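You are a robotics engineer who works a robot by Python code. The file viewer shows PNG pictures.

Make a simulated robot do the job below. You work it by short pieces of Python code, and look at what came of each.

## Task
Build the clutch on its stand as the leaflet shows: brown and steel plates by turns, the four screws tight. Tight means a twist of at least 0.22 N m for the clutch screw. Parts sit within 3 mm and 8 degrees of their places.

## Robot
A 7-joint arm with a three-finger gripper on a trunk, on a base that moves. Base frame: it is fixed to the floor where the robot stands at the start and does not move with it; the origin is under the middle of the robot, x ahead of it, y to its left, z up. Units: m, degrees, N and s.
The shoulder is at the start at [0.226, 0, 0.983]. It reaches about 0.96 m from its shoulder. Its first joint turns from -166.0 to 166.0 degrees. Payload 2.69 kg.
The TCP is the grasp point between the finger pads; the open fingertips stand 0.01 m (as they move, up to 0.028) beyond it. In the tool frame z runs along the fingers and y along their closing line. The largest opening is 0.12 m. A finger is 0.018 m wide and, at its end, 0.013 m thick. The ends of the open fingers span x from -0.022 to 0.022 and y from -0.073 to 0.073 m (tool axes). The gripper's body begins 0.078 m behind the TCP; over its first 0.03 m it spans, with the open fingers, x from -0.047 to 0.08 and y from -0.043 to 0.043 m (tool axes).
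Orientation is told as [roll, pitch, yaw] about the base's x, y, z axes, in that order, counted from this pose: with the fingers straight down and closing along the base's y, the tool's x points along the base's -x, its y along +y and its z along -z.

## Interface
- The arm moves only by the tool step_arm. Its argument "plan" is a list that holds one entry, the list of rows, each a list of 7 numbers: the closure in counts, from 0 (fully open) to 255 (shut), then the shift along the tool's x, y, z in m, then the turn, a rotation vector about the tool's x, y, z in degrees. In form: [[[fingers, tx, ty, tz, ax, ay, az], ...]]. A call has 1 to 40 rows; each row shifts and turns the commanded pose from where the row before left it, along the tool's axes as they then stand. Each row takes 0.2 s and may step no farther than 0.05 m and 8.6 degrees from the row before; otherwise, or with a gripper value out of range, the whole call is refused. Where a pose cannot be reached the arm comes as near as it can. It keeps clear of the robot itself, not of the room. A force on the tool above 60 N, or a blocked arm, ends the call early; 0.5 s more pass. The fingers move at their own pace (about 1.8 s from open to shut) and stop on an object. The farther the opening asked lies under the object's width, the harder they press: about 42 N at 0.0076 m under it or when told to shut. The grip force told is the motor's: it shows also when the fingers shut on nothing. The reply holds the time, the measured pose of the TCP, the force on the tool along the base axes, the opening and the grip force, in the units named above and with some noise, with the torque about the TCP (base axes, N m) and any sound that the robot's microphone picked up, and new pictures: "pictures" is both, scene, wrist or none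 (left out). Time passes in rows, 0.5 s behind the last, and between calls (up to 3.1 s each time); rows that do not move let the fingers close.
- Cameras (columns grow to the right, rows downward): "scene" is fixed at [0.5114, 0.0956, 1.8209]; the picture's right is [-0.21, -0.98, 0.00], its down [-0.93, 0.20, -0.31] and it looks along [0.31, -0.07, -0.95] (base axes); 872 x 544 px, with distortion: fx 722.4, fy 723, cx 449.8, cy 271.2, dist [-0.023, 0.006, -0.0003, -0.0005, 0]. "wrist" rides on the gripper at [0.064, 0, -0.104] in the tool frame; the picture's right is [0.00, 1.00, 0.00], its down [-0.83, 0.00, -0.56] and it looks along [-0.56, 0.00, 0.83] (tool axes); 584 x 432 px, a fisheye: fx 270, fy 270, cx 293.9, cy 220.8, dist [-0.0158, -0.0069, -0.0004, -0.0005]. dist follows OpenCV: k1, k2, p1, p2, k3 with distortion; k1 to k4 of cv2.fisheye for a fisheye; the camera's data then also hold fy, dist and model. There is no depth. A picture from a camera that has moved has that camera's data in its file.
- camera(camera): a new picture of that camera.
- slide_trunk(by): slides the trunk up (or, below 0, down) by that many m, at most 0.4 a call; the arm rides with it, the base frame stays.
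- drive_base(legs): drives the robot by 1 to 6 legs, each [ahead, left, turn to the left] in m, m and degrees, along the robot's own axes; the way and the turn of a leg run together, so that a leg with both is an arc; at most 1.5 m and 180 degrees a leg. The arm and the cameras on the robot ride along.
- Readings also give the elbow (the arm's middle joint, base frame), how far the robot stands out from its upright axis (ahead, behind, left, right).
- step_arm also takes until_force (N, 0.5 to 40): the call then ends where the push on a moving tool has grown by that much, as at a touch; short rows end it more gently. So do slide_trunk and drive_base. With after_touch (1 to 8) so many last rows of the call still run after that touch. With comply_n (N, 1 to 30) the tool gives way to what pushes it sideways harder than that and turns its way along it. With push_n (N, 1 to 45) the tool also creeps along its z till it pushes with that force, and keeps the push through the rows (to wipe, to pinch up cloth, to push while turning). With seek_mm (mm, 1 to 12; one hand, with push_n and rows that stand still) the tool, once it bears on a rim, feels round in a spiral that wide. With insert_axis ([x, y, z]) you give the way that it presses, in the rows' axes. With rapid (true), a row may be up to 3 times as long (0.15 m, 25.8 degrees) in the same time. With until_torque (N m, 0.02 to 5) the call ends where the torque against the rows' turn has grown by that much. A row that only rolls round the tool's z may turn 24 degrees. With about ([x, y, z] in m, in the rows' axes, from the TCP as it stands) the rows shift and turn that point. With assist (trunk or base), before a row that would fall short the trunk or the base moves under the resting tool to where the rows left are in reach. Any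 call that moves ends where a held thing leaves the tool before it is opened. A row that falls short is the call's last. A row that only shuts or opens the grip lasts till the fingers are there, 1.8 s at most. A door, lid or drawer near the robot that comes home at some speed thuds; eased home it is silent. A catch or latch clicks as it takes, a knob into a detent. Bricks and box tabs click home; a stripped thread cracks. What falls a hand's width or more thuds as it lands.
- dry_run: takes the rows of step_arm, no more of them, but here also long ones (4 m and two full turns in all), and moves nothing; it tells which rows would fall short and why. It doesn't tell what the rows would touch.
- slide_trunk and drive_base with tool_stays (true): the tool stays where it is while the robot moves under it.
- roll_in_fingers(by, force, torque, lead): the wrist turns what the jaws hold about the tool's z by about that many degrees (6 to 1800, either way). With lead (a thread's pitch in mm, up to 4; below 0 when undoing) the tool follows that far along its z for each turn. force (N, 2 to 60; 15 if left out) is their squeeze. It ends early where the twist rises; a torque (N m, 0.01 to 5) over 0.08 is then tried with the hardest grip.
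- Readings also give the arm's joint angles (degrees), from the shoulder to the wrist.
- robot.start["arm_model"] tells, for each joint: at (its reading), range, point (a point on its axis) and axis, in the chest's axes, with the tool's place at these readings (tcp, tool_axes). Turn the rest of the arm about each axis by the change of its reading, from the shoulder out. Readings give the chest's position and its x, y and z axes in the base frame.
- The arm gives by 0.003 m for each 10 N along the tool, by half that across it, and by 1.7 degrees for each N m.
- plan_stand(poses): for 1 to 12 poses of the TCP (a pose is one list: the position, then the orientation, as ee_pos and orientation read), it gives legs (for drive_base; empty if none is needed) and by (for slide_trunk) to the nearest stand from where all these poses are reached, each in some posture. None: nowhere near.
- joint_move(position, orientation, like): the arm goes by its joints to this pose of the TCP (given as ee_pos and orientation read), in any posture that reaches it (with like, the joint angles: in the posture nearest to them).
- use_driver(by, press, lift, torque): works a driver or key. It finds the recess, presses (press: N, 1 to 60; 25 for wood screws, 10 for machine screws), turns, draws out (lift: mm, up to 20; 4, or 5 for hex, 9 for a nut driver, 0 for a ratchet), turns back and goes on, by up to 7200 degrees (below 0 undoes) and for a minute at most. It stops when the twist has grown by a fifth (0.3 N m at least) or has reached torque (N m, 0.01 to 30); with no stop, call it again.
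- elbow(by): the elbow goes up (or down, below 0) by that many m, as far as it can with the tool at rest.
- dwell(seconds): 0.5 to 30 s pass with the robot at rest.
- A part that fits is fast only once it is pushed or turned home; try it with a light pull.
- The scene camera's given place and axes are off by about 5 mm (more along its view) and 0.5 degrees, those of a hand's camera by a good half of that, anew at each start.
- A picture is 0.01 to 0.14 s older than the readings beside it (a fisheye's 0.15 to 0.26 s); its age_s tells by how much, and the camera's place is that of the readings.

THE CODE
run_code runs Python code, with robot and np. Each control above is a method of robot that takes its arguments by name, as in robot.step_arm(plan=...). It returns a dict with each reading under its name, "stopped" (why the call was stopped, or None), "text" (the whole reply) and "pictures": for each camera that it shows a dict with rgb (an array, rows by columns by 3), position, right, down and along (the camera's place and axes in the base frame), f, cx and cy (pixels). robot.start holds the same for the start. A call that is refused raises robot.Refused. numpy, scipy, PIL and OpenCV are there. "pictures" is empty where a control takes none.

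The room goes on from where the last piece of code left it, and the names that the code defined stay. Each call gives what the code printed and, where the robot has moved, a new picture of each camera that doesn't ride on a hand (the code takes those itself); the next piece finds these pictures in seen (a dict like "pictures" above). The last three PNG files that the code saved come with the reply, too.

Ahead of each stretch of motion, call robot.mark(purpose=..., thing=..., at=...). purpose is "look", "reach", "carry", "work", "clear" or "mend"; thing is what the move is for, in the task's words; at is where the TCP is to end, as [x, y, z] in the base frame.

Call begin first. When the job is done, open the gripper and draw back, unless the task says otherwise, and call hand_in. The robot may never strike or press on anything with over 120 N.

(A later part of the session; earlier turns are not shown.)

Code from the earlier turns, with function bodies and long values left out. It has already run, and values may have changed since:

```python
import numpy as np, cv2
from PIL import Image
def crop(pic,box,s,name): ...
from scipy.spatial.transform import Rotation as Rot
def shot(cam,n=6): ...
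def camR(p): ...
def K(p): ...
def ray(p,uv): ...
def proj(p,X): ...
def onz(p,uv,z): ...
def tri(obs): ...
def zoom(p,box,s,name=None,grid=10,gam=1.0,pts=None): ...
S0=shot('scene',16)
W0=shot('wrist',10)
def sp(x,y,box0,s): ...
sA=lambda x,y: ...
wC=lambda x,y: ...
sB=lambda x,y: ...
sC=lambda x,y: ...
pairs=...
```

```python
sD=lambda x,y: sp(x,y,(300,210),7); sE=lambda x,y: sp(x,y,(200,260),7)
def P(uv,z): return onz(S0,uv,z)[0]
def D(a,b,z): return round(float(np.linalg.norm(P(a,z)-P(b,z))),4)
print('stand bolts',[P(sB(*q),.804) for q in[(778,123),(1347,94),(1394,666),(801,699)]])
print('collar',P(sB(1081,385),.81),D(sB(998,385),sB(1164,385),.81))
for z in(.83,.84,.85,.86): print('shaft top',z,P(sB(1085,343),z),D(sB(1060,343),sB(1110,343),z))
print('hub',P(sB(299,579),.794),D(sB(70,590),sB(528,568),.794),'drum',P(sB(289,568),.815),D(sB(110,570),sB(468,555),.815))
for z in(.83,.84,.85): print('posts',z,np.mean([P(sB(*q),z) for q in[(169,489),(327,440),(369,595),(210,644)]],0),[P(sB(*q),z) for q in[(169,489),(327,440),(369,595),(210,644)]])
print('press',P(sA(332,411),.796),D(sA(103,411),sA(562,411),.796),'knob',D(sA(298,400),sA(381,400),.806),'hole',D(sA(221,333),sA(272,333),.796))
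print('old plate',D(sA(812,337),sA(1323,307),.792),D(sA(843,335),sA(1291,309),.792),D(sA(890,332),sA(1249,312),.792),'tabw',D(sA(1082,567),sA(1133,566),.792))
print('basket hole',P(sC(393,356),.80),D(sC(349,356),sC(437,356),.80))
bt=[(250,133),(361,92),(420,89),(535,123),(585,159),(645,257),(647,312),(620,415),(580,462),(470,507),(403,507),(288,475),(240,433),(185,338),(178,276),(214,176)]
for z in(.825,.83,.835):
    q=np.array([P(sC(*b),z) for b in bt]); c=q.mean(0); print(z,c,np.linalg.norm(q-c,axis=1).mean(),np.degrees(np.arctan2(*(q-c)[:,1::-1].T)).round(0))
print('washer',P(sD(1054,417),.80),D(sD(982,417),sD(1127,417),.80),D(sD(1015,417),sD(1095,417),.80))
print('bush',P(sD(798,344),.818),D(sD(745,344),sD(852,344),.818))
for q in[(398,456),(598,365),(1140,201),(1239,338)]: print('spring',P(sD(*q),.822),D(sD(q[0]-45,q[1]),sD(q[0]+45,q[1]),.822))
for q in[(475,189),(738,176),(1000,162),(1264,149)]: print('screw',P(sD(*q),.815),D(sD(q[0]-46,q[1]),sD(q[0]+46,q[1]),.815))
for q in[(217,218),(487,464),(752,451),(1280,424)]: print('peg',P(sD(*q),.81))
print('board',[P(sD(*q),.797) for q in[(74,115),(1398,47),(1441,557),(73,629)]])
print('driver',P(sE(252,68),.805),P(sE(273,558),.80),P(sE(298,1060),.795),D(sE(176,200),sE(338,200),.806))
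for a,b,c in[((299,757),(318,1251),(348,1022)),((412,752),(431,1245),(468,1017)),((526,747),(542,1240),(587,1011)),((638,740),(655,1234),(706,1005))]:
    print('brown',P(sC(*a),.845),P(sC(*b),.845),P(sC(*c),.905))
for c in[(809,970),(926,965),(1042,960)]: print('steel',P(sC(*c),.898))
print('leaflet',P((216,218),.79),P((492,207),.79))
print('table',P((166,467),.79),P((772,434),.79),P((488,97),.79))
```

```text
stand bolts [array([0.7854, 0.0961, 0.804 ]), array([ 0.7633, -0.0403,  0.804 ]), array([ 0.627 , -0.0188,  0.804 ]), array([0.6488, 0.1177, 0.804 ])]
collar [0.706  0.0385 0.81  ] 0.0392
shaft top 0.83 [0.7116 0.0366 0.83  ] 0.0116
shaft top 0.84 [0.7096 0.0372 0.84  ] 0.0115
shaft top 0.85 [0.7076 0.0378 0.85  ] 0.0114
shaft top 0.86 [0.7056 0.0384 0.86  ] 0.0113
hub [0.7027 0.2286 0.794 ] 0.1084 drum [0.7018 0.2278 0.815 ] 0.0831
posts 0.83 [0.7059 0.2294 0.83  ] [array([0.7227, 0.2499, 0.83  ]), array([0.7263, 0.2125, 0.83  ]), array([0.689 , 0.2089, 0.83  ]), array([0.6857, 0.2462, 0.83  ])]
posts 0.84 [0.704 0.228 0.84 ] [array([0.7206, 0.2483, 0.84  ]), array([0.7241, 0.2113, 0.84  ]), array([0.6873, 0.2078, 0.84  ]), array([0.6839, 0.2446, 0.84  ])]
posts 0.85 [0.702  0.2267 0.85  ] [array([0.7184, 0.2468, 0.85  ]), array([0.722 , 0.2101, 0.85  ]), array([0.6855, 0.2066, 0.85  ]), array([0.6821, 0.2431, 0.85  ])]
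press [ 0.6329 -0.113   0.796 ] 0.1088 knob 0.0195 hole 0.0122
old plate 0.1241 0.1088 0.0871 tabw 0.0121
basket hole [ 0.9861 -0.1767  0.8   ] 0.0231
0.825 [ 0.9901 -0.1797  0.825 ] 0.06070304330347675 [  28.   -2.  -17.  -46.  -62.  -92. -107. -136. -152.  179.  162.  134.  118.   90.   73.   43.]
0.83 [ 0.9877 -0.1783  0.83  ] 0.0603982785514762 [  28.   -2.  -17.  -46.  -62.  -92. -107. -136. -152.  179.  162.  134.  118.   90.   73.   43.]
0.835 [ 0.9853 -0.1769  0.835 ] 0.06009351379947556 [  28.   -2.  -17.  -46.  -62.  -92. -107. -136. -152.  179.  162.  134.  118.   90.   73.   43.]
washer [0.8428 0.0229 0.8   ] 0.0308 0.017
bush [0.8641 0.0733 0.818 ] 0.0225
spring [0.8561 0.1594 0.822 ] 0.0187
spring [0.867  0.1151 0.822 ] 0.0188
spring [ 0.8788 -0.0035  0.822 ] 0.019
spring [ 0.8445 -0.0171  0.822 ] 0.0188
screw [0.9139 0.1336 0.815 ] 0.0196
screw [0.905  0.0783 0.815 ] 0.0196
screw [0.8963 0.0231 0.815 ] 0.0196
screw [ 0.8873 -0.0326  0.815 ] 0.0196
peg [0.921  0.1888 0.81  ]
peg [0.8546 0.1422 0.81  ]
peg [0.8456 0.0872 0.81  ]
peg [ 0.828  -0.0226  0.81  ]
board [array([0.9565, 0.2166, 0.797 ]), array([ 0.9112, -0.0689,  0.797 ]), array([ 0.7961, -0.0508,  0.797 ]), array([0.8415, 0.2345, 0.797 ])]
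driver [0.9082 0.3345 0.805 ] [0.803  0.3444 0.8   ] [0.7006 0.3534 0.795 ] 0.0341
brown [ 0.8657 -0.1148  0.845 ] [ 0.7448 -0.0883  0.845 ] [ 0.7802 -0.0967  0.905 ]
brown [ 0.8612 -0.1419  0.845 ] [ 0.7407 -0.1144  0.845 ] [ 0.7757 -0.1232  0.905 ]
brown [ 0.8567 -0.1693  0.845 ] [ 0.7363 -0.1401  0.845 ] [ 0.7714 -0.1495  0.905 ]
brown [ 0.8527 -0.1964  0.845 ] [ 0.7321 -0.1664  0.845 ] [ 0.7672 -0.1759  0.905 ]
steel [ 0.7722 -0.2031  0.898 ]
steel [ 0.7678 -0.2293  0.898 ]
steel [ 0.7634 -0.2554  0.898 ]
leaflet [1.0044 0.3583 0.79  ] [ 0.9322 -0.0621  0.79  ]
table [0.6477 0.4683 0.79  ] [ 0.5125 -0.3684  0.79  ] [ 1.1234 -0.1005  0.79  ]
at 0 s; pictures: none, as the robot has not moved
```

```python
AM=robot.start['arm_model']; R0=np.diag([-1.,1,-1])
def RPY(o): return Rot.from_euler('xyz',o,degrees=True).as_matrix()@R0
def toRPY(R): return Rot.from_matrix(R@R0.T).as_euler('xyz',degrees=True)
def rv(v): return Rot.from_rotvec(np.radians(v)).as_matrix()
CAM_T=np.array([.064,0,-.104])
Rs=RPY(robot.start['orientation']); ps=np.array(robot.start['ee_pos'])
print('cam in tool',Rs.T@(W0['position']-ps),'\n',Rs.T@camR(W0))
pts=[]
for x in(-.009,.009):
    for z in np.arange(-.03,.0101,.005): pts.append((x,-.06,z))
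for x in(-.022,-.004,.004,.022):
    for z in np.arange(-.03,.0101,.005): pts.append((x,.06,z))
uv=proj(W0,ps+np.array(pts)@Rs.T)
zoom(W0,(70,160,200,330),7,'a.png',gam=.6,pts=uv); zoom(W0,(390,145,530,330),7,'b.png',gam=.6,pts=uv)
chest0=np.array(robot.start['chest position'])
def fk(q,chest=chest0):
    R=np.eye(3);t=np.zeros(3);J=[]
    for i in range(7):
        a=np.array(AM['axis'][i]);a=a/np.linalg.norm(a);pt=np.array(AM['point'][i])
        J.append(R@pt+t+chest)
        Ri=rv(a*(q[i]-AM['at'][i])); t=R@(pt-Ri@pt)+t; R=R@Ri
    return R@np.array(AM['tcp'])+t+chest,R@np.array(AM['tool_axes']).T,np.array(J)
print(fk(AM['at']))
print(fk([0,90,0,0,0,0,0]))
```

```text
cam in tool [ 0.0633  0.0005 -0.1031] 
 [[ 0.004  -0.8303 -0.5573]
 [ 1.      0.0047  0.0001]
 [ 0.0025 -0.5572  0.8303]]
(array([ 0.4455, -0.226 ,  1.0014]), array([[-1.    ,  0.0002, -0.0002],
       [ 0.0002,  1.    , -0.0001],
       [ 0.0002, -0.0001, -1.    ]]), array([[ 0.2255,  0.0004,  1.0837],
       [ 0.2255,  0.0004,  0.9837],
       [ 0.3028,  0.0486,  1.0417],
       [ 0.4914,  0.13  ,  1.1919],
       [ 0.4941,  0.0136,  1.2226],
       [ 0.4456, -0.226 ,  1.2368],
       [ 0.4456, -0.226 ,  1.1668]]))
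(array([1.1809, 0.0004, 0.9837]), array([[-0.    , -0.    ,  1.    ],
       [-0.0001,  1.    ,  0.    ],
       [-1.    , -0.0001, -0.    ]]), array([[0.2255, 0.0004, 1.0837],
       [0.2255, 0.0004, 0.9837],
       [0.3335, 0.0004, 0.9837],
       [0.5855, 0.0004, 1.019 ],
       [0.7006, 0.0004, 0.9838],
       [0.9455, 0.0004, 0.9838],
       [1.0155, 0.0004, 0.9838]]))
at 0 s; pictures: a.png, b.png
```

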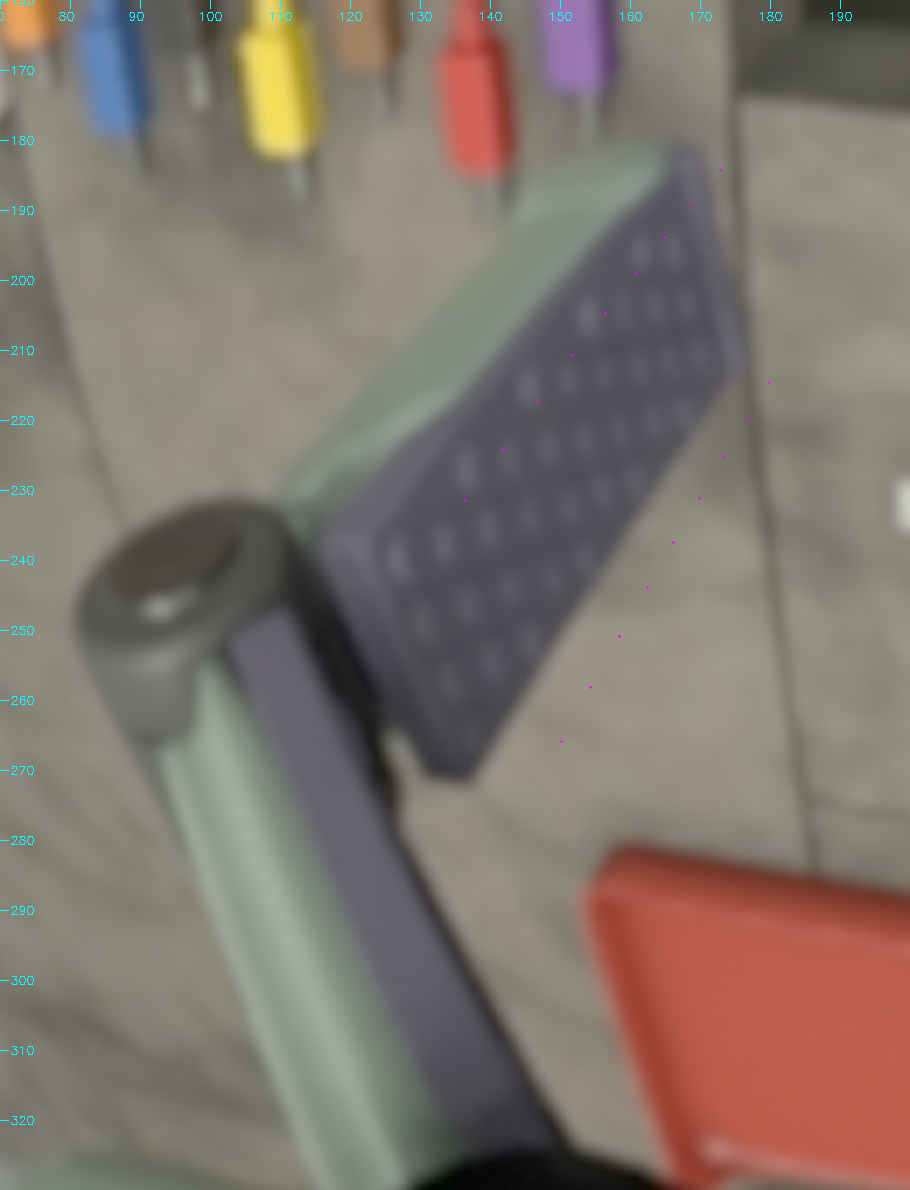

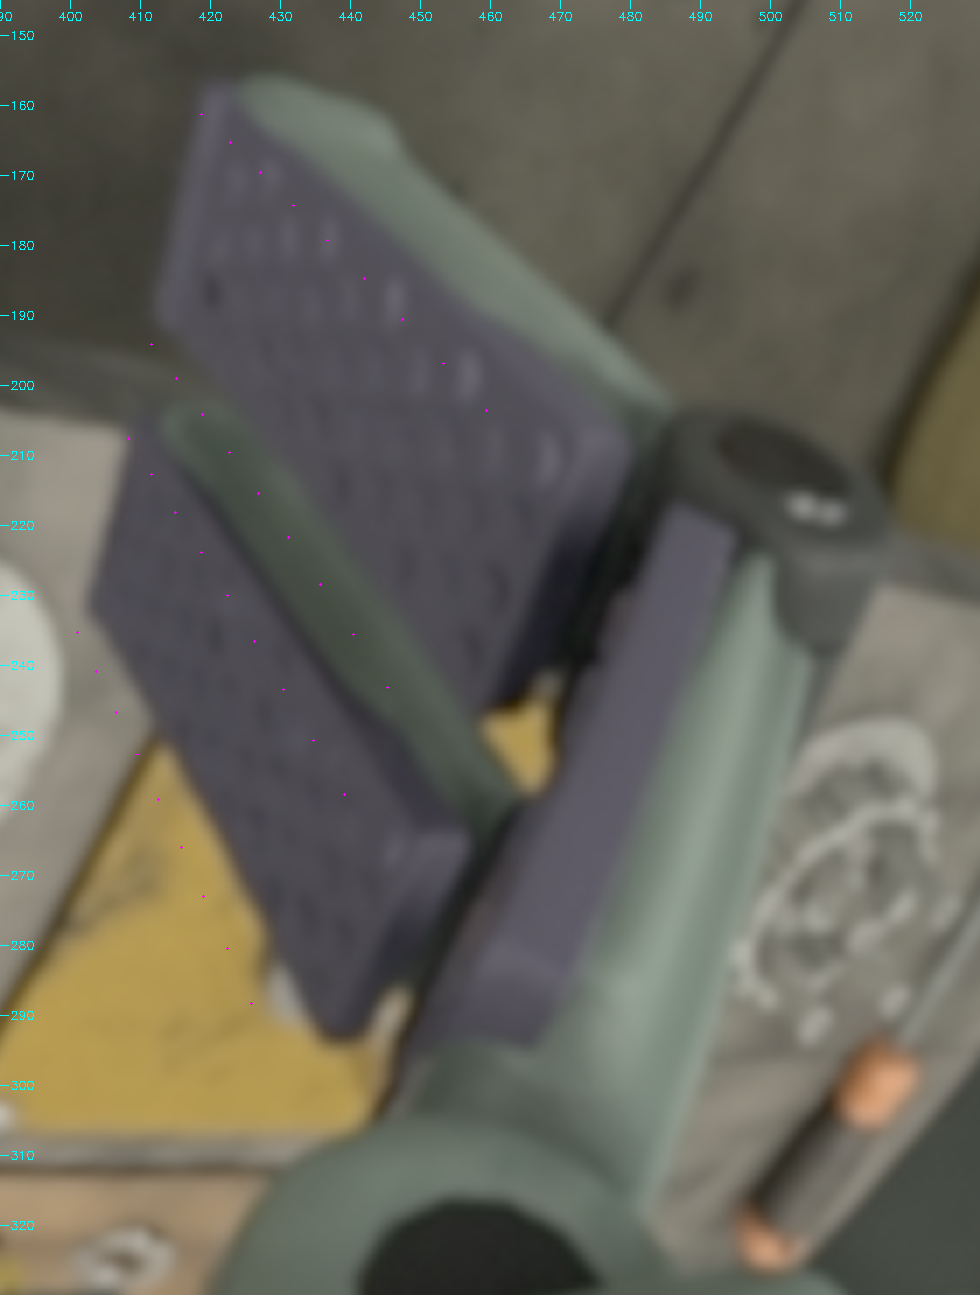

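```python
from scipy.spatial.transform import Slerp
PSI=-9.0
U=np.array([np.cos(np.radians(PSI)),np.sin(np.radians(PSI)),0]); V=np.array([-U[1],U[0],0]); Z=np.array([0,0,1.])
def DOWN(yaw): return RPY([0,0,yaw])
def cnt(w): return float(np.clip(255*(1-w/.12),0,255))
class St: pass
st=St(); st.p=np.array(robot.start['ee_pos']); st.R=RPY([0,0,0]); st.g=0.; st.r=robot.start; st.log=[]
def ang(Ra,Rb): return np.degrees(np.linalg.norm(Rot.from_matrix(Ra.T@Rb).as_rotvec()))
def mkrows(keys,p0=None,R0_=None,g0=None,v=.04,w=7.5,blend=.03,ramp=True):
    """keys: (p,R,g[,vmax]); corners are rounded; returns rows"""
    p0=st.p if p0 is None else p0; Ra=st.R if R0_ is None else R0_; g0=st.g if g0 is None else g0
    Ps=[p0];Rs=[Ra];Gs=[g0];Ts=[0.];Vs=[]
    for k in keys:
        p=Ps[-1] if k[0] is None else np.array(k[0],float); R=Rs[-1] if k[1] is None else k[1]; g=Gs[-1] if k[2] is None else k[2]
        vv=k[3] if len(k)>3 else v
        Ts.append(Ts[-1]+max(np.linalg.norm(p-Ps[-1])/vv,ang(Rs[-1],R)/w,1e-3)); Ps.append(p);Rs.append(R);Gs.append(g)
    Ts=np.array(Ts);Ps=np.array(Ps); Q=Rot.from_matrix(np.array(Rs)); sl=Slerp(Ts,Q)
    win=1.6 if ramp else 1e-3
    n=int(np.ceil(Ts[-1]+win-1e-6)); rows=[]; pp,Rp=p0,Ra; out=[]
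    for i in range(1,n+1):
        t=i*(Ts[-1]+win)/n; tt=np.clip(np.linspace(t-win,t,9),0,Ts[-1])
        p=np.array([np.interp(tt,Ts,Ps[:,j]).mean() for j in range(3)]); R=sl(tt).mean().as_matrix()
        g=float(np.interp(min(t,Ts[-1]),Ts,Gs))
        rows.append([round(g,2),*(Rp.T@(p-pp)).tolist(),*np.degrees(Rot.from_matrix(Rp.T@R).as_rotvec()).tolist()]); pp,Rp=p,R; out.append((p,R))
    return rows,out
def meas(r=None):
    r=r or st.r; return np.array(r['ee_pos']),RPY(r['orientation'])
def report(r):
    p,R=meas(r)
    print('t',r['clock'],'pos',r['ee_pos'],'ori',r['orientation'],'err mm',((p-st.p)*1e3).round(1),'deg',round(ang(R,st.R),2),'F',r['wrist_force'],'T',r['wrist_torque'],'open',r['opening'],'gf',r['gripper_force'],'stop',r['stopped'])
    print('   q',r['joint angles'],'elbow',r['elbow'],'chest z',r['chest position'][2],{k:v for k,v in r.items() if k not in robot.start and k not in('taken',)})
def runrows(rows,**kw):
    r=robot.step_arm(plan=[rows],**kw); st.r=r; st.log.append({k:v for k,v in r.items() if k!='pictures'})
    for q in rows:
        st.p=st.p+st.R@np.array(q[1:4]); st.R=st.R@rv(q[4:7]); st.g=q[0]
    report(r)
    if r['stopped'] or any(k in kw for k in('push_n','comply_n')): st.p,st.R=meas(r)
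    return r
def go(keys,hold=0,v=.04,w=7.5,ramp=True,**kw):
    rows,_=mkrows(keys,v=v,w=w,ramp=ramp); rows+=[[rows[-1][0],0,0,0,0,0,0]]*hold
    while len(rows)>40:
        r=runrows(rows[:40],**kw); rows=rows[40:]
        if r['stopped']: return r
    return runrows(rows,**kw)
def grip(g,n=1): return runrows([[g,0,0,0,0,0,0]]*n)
def dry(poses):
    rows=[];pp,Rp=st.p,st.R
    for p,R in poses:
        p=np.array(p,float); rows.append([st.g,*(Rp.T@(p-pp)).tolist(),*np.degrees(Rot.from_matrix(Rp.T@R).as_rotvec()).tolist()]); pp,Rp=p,R
    r=robot.dry_run(plan=[rows]); print(r['text']); return r
def AX(y,z): return np.array([np.cross(y,z),y,z]).T
RB=AX(Z,-V); RS=AX(Z,V)
stand=np.array([.706,.0385,0]); B1=np.array([.805,-.1015,.894]); S3=B1-V*.162
dry([((.70,-.02,.96),DOWN(40)),((.843,.023,.875),DOWN(85)),((.843,.023,.825),DOWN(85))])
dry([(stand+[0,0,.95],DOWN(85)),(stand-V*.05+[0,0,.95],DOWN(171)),(B1+V*.07+Z*.03,RB),(B1+V*.025,RB),(B1+V*.025+Z*.06,RB),(stand-V*.05+[0,0,.95],DOWN(171)),(stand-V*.05+[0,0,.88],DOWN(171))])
dry([(stand+V*.05+[0,0,.95],DOWN(-9)),(S3-V*.07+Z*.07,RS),(S3-V*.06,RS),(S3-V*.025,RS),(S3-V*.025+Z*.06,RS),(stand+V*.05+[0,0,.95],DOWN(-9))])
dry([((.988,-.178,.95),DOWN(40)),((.93,-.16,.835),DOWN(81))])
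```

```text
every row is in reach
every row is in reach
would fall short: row 2, 3, 4, 5, 6 (row 2: joint 2, 6 at its end (1 is at the shoulder); short by 0.211 m and 45.0 degrees; another posture of the arm reaches the last pose; with assist the robot looks for a place from which the rows are in reach)
would fall short: row 1, 2 (row 1: the arm is stretched; short by 0.096 m and 7.0 degrees; the last pose is in reach with the trunk moved by 0.05 m; with assist the robot looks for a place from which the rows are in reach)
at 0 s; pictures: scene
```

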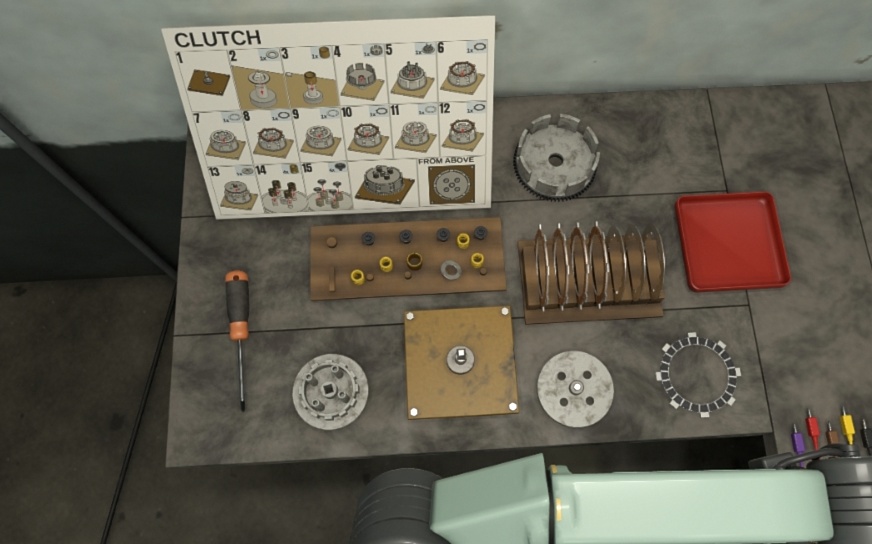

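```python
zoom(W0,(60,0,584,260),3,'a.png',gam=.5,grid=20)
print('side table edge',onz(W0,[(177,174),(177,100),(182,40),(188,2)],.79))
print('feet',onz(W0,[(314,3),(390,9)],.05))
rng=np.array(AM['range']); 
AXS=[np.array(a)/np.linalg.norm(a) for a in AM['axis']]; PTS=[np.array(a) for a in AM['point']]
def fkj(q):
    R=np.eye(3);t=np.zeros(3);J=[];A=[]
    for i in range(7):
        J.append(R@PTS[i]+t);A.append(R@AXS[i]); Ri=rv(AXS[i]*(q[i]-AM['at'][i])); t=R@(PTS[i]-Ri@PTS[i])+t; R=R@Ri
    return R@np.array(AM['tcp'])+t,R@np.array(AM['tool_axes']).T,np.array(J),np.array(A)
def ik(p,R,q0,it=60):
    q=np.array(q0,float); mid=rng.mean(1); hw=(rng[:,1]-rng[:,0])/2
    for _ in range(it):
        pp,RR,J,A=fkj(q); e=np.r_[p-pp,.3*Rot.from_matrix(R@RR.T).as_rotvec()]
        Jm=np.r_[np.cross(A,pp-J).T,.3*A.T]; Ji=Jm.T@np.linalg.inv(Jm@Jm.T+1e-4*np.eye(6))
        x=(q-mid)/hw; dq=np.degrees(Ji@e)+(np.eye(7)-np.linalg.pinv(Jm)@Jm)@(-15*np.sign(x)*np.abs(x)**7)*(_<it-10)
        q=np.clip(q+dq*min(1,15/max(1e-9,np.abs(dq).max())),rng[:,0],rng[:,1])
    return q,np.linalg.norm(e),np.minimum(q-rng[:,0],rng[:,1]-q).min(),J[3]
def inchest(p,R,b):
    Rb=rv([0,0,b[2]]); c=np.array([b[0],b[1],b[3]])+Rb@np.array([.1215,0,0]); return Rb.T@(np.array(p)-c),Rb.T@R
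keyp=[('basket',(.93,-.169,.845),DOWN(81)),('basketup',(.93,-.169,.96),DOWN(81)),('stand',stand+[0,0,.93],DOWN(81)),('Bplace',stand-V*.05+[0,0,.9],DOWN(171)),('Bpre',B1+V*.06,RB),('Bup',B1+V*.025+Z*.08,RB),('Splace',stand+V*.05+[0,0,.9],DOWN(-9)),('Spre',S3-V*.06,RS),('Sup',S3-V*.025+Z*.08,RS),('hub',(.703,.228,.94),DOWN(45)),('press',(.633,-.113,.82),DOWN(45)),('stand hi',stand+[0,0,1.0],DOWN(81))]
for b in[(.12,0,0,1.03),(.12,0,-20,1.03),(.16,0,-25,1.03),(.16,0,-25,.984),(.2,-.02,-25,1.03)]:
    print(b)
    for n,p,R in keyp:
        best=min((ik(*inchest(p,R,b),[0,100,s,70,0,70,0],50) for s in(-50,0,50)),key=lambda o:o[1]*1e4-o[2])
        print('  ',n,best[0].round(0),round(best[1],4),round(best[2]))
```

```text
side table edge [[ 0.5176 -0.3836  0.79  ]
 [ 0.4178 -0.3677  0.79  ]
 [ 0.343  -0.3555  0.79  ]
 [ 0.2941 -0.3473  0.79  ]]
feet [[ 0.1355 -0.1551  0.05  ]
 [ 0.1233  0.135   0.05  ]]
(0.12, 0, 0, 1.03)
   basket [-22.  98.  93.  75.  82.  90.  46.] 0.0 25
   basketup [-20. 107.  88.  69.  74.  98.  49.] 0.0 17
   stand [-72. 105.  75. 126.  69.  93.  43.] 0.0 19
   Bplace [ 69. 103. -78. 129. -72.  91.  71.] 0.0 18
   Bpre [-67.  66.  85.  90.  25.  78.  -4.] 0.0 37
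   Bup [-65.  70.  80.  97.  23.  71. -12.] 0.0 44
   Splace [-77. 101.  78. 125.  74.  93. 140.] 0.0 22
   Spre [  73.   64.  -52.   45.  -42.  115. -172.] 0.0337 0
   Sup [  74.   63.  -46.   61.  -40.  112. -160.] 0.0 3
   hub [  27.  105.  -77.  114.  -71.   96. -136.] 0.0 19
   press [-49.  98.  88. 140.  83.  85.  45.] 0.0 7
   stand hi [-72. 110.  67. 120.  61.  99.  45.] 0.0 14
(0.12, 0, -20, 1.03)
   basket [-49.  99.  93.  76.  81.  89.  53.] 0.0 25
   basketup [-48. 108.  88.  70.  74.  97.  55.] 0.0 16
   stand [-100.  105.   76.  121.   70.   94.   56.] 0.0 19
   Bplace [-95. 103.  79. 126.  73.  91. -43.] 0.0 21
   Bpre [-87.  68.  84.  78.  23.  89.  -1.] 0.0 26
   Bup [-87.  71.  77.  87.  22.  83. -11.] 0.0 32
   Splace [ 18. 103. -81. 118. -74.  91. -90.] 0.0 21
   Spre [  54.   53.  -47.   66.  -47.  110. -165.] 0.0 5
   Sup [  53.   54.  -43.   77.  -45.  104. -153.] 0.0 11
   hub [  -5.  105.  -80.  103.  -73.   96. -135.] 0.0 19
   press [  58.   95.  -87.  141.  -84.   88. -162.] 0.0 6
   stand hi [-100.  110.   69.  115.   63.   99.   58.] 0.0 14
(0.16, 0, -25, 1.03)
   basket [-60.  98.  91.  86.  82.  90.  49.] 0.0 25
   basketup [-59. 108.  86.  80.  73.  97.  52.] 0.0 16
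   stand [-112.  104.   75.  125.   69.   94.   58.] 0.0 20
   Bplace [ 29. 103. -77. 131. -72.  90.  87.] 0.0 16
   Bpre [-98.  67.  85.  84.  23.  90.  -2.] 0.0 25
   Bup [-97.  69.  77.  93.  23.  84. -13.] 0.0 31
   Splace [ 11. 103. -80. 122. -74.  91. -84.] 0.0 21
   Spre [  56.   48.  -51.   77.  -46.  108. -161.] 0.0 7
   Sup [  53.   50.  -45.   87.  -44.  102. -149.] 0.0 13
   hub [-123.  105.   79.  106.   73.   96.  125.] 0.0 19
   press [  53.   96.  -86.  147.  -84.   87. -156.] 0.0 0
   stand hi [-111.  109.   67.  120.   62.   99.   59.] 0.0 15
(0.16, 0, -25, 0.984)
   basket [-60. 103.  90.  84.  78.  92.  50.] 0.0 21
   basketup [-58. 110.  83.  76.  72. 102.  53.] 0.0 13
   stand [-112.  108.   69.  122.   64.   97.   59.] 0.0 16
   Bplace [-107.  106.   71.  128.   66.   95.  -41.] 0.0 18
   Bpre [-98.  69.  81.  86.  22.  89.  -7.] 0.0 26
   Bup [-96.  71.  73.  93.  21.  83. -17.] 0.0 32
   Splace [ 11. 106. -75. 119. -68.  95. -85.] 0.0 18
   Spre [  55.   51.  -48.   80.  -44.  106. -156.] 0.0 9
   Sup [  51.   53.  -42.   87.  -42.  100. -145.] 0.0 15
   hub [ -14.  108.  -76.  102.  -69.   99. -130.] 0.0 16
   press [  53.   96.  -76.  145.  -75.   93. -156.] 0.0 2
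   stand hi [-111.  112.   63.  115.   58.  103.   61.] 0.0 12
(0.2, -0.02, -25, 1.03)
   basket [-67.  99.  90.  96.  82.  89.  45.] 0.0 25
   basketup [-67. 107.  83.  90.  72.  97.  48.] 0.0 17
   stand [-120.  104.   72.  130.   68.   94.   61.] 0.0 17
   Bplace [ 27. 103. -75. 137. -70.  90.  95.] 0.0 10
   Bpre [-106.   67.   87.   90.   23.   91.   -3.] 0.0 24
   Bup [-104.   68.   78.   99.   22.   85.  -14.] 0.0 30
   Splace [  8. 103. -79. 127. -73.  91. -76.] 0.0 20
   Spre [  64.   44.  -55.   88.  -45.  107. -157.] 0.0 8
   Sup [  59.   45.  -48.   97.  -43.  100. -145.] 0.0 15
   hub [ -17.  105.  -79.  108.  -72.   95. -123.] 0.0 19
   press [  53.   96.  -85.  147.  -83.   87. -149.] 0.0553 0
   stand hi [-120.  109.   64.  124.   60.   99.   62.] 0.0 15
at 0 s; pictures: a.png
```

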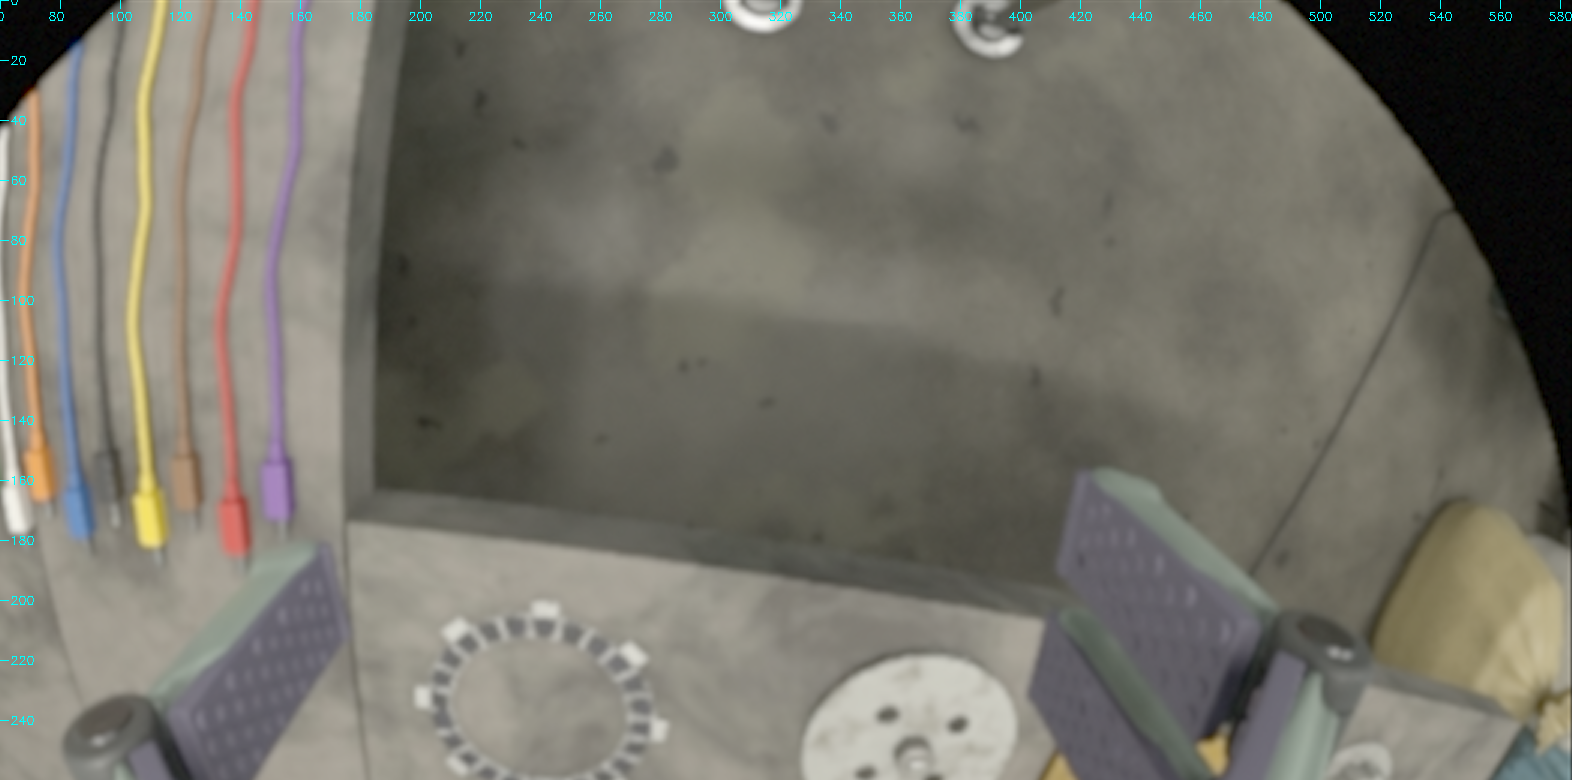

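```python
VIEWS={'W0':W0}; W0['tcp']=meas(robot.start)
def look(name,n=6):
    p=shot('wrist',n); p['tcp']=meas(); p['open']=st.r['opening']; VIEWS[name]=p; return p
robot.mark(purpose='reach',thing='washer',at=[.843,.023,.825])
r=robot.drive_base(legs=[[.07,0,0]]); st.r=r; st.p,st.R=meas(r); report(r); print(r['robot x, y, heading'])
r=go([((.70,-.04,.95),DOWN(35),cnt(.07))])
W1=look('W1'); zoom(W1,(0,0,584,432),2.5,'a.png',grid=20)
print(W1['tcp'][1].T@(W1['position']-W1['tcp'][0]))
```

```text
t 1.3 pos [0.516, -0.226, 0.9998] ori [0.1, 0.1, 0.0] err mm [0. 0. 0.] deg 0.0 F [-0.5, 1.0, 0.9] T [0.0, 0.03, 0.02] open 0.1198 gf 0.0 stop None
   q [-31.9, 122.5, 60.1, 123.2, 47.1, 93.3, 78.5] elbow [0.5618, 0.1308, 1.193] chest z 0.9817 {}
[0.0687, -0.0004, -0.1]
t 3.8 pos [0.6998, -0.038, 0.9478] ori [-0.3, -0.1, 35.0] err mm [-0.2  2.  -2.2] deg 0.32 F [0.5, 0.1, -0.6] T [-0.01, 0.0, -0.01] open 0.0699 gf 0.1 stop None
   q [-55.0, 105.7, 68.3, 113.6, 66.5, 102.2, 80.7] elbow [0.5181, 0.2628, 1.0918] chest z 0.9815 {"joints allow a turn about the tool's z of": [90.0, -260.0]}
[ 0.0633 -0.0025 -0.1066]
at 4 s; pictures: scene, a.png
```

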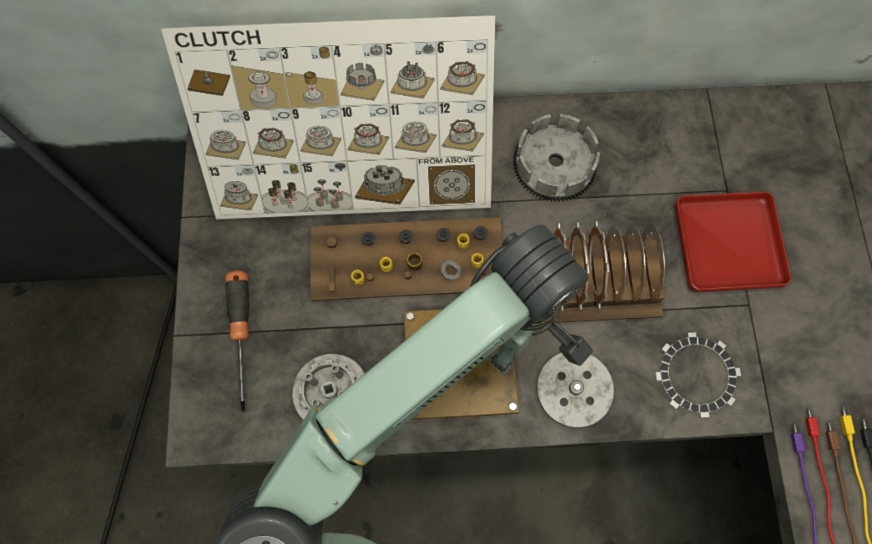

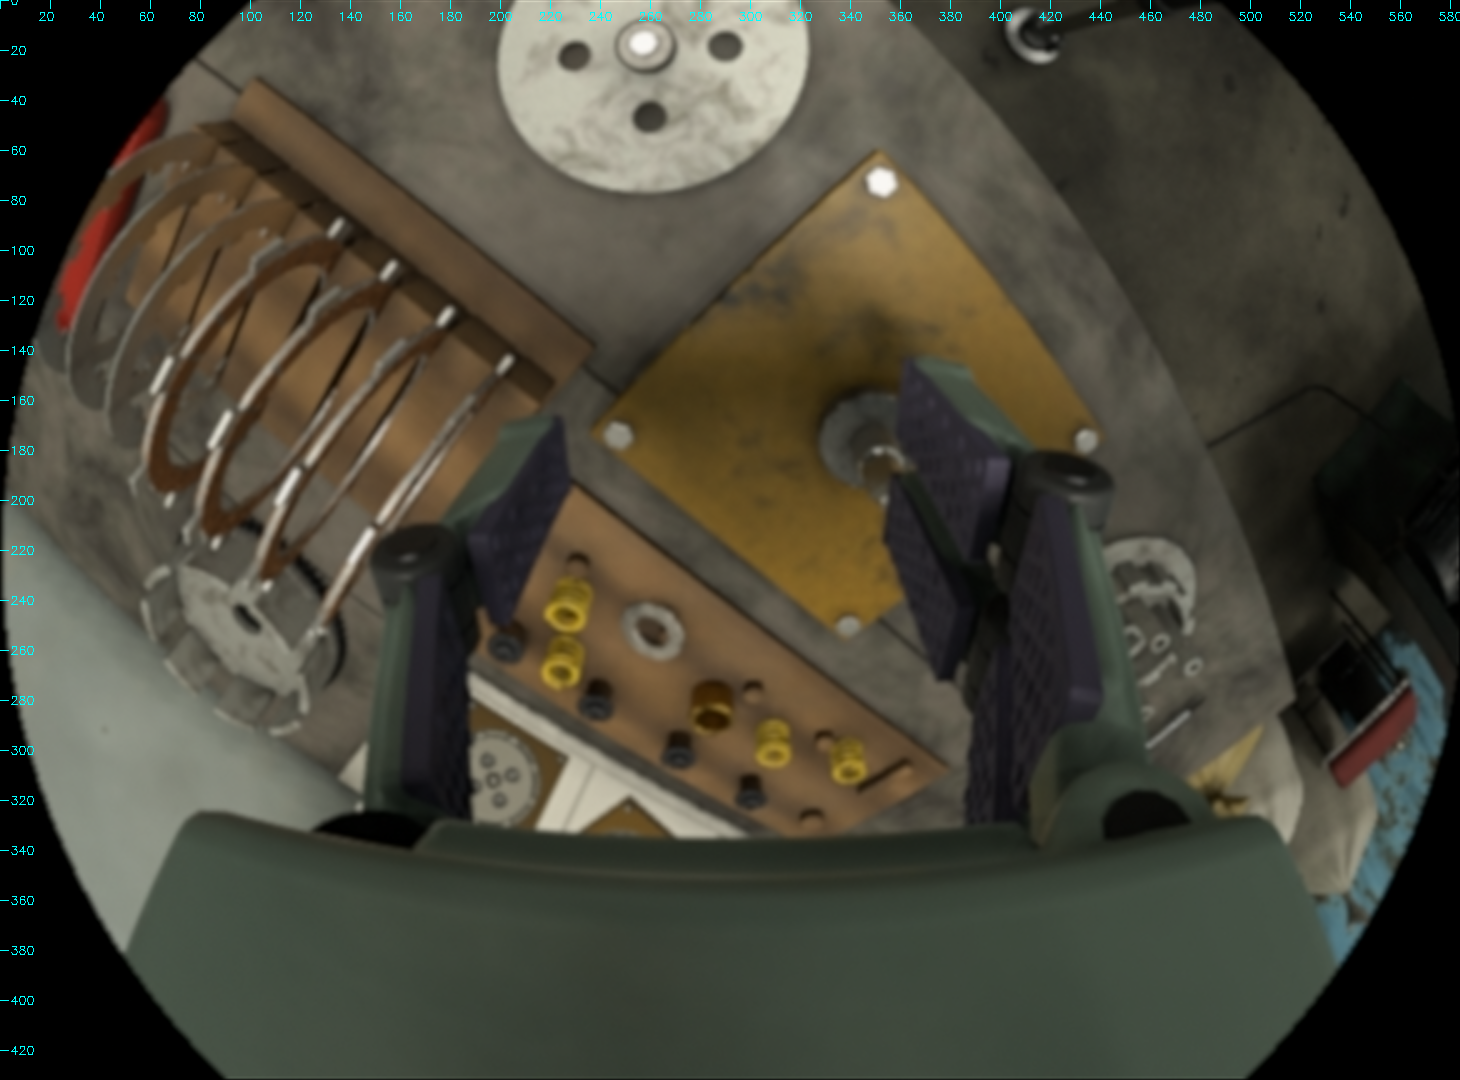

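```python
a=np.arctan2(.5558,.8313)
CAM_R=np.array([[0,1,0],[-np.cos(a),0,-np.sin(a)],[-np.sin(a),0,np.cos(a)]]).T
def tcp_from_cam(p):
    R=camR(p)@CAM_R.T; return p['position']-R@CAM_T,R
for w in(W0,W1):
    p,R=tcp_from_cam(w); print(p,toRPY(R),'| read',w['tcp'][0],toRPY(w['tcp'][1]))
print('cmd',st.p,toRPY(st.R))
p,R,_=fk(st.r['joint angles'],np.array(st.r['chest position'])); print('fk',p,toRPY(R),st.r['chest position'],st.r['robot x, y, heading'],st.r['chest axes'])
for i in range(3):
    c=robot.camera(camera='wrist'); print(c['text'][:300],c['taken'],c['pictures']['wrist']['position'],c['pictures']['wrist']['right'])
print(st.r['text'])
zoom(W1,(190,200,390,340),7,'a.png',grid=10,gam=.8)
zoom(W1,(10,40,250,300),5,'b.png',grid=10,gam=.7)
```

```text
[ 0.4468 -0.2261  1.    ] [-0.0432  0.0001  0.2266] | read [ 0.4459 -0.2266  1.0008] [ 0.1  0.1 -0. ]
[ 0.7016 -0.0395  0.9503] [-0.2963 -0.033  35.1978] | read [ 0.6998 -0.038   0.9478] [-0.3 -0.1 35. ]
cmd [ 0.7  -0.04  0.95] [ 0.  0. 35.]
fk [ 0.7009 -0.0394  0.9483] [-0.3903 -0.0155 35.0498] [0.196, -0.0006, 0.9815] [0.0691, -0.0004, -0.1] [[1.0, 0.0, 0.0], [0.0, 1.0, 0.0], [0.0, 0.0, 1.0]]
taken  [ 0.6489 -0.076   1.0543] [-0.5764  0.8172 -0.0051]
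taken  [ 0.6489 -0.076   1.0543] [-0.5764  0.8172 -0.0051]
taken  [ 0.6489 -0.076   1.0543] [-0.5764  0.8172 -0.0051]
clock: 3.8
ee_pos: [0.6998, -0.038, 0.9478]
orientation: [-0.3, -0.1, 35.0]
wrist_force: [0.5, 0.1, -0.6]
wrist_torque: [-0.01, 0.0, -0.01]
opening: 0.0699
gripper_force: 0.1
joint angles: [-55.0, 105.7, 68.3, 113.6, 66.5, 102.2, 80.7]
elbow: [0.5181, 0.2628, 1.0918]
joints allow a turn about the tool's z of: [90.0, -260.0]
trunk travel left (down, up): [-0.56, 0.054]
robot x, y, heading: [0.0691, -0.0004, -0.1]
stands out: [0.679, 0.306, 0.326, 0.306]
chest position: [0.196, -0.0006, 0.9815]
chest axes: [[1.0, 0.0, 0.0], [0.0, 1.0, 0.0], [0.0, 0.0, 1.0]]
at 4 s; pictures: a.png, b.png
```

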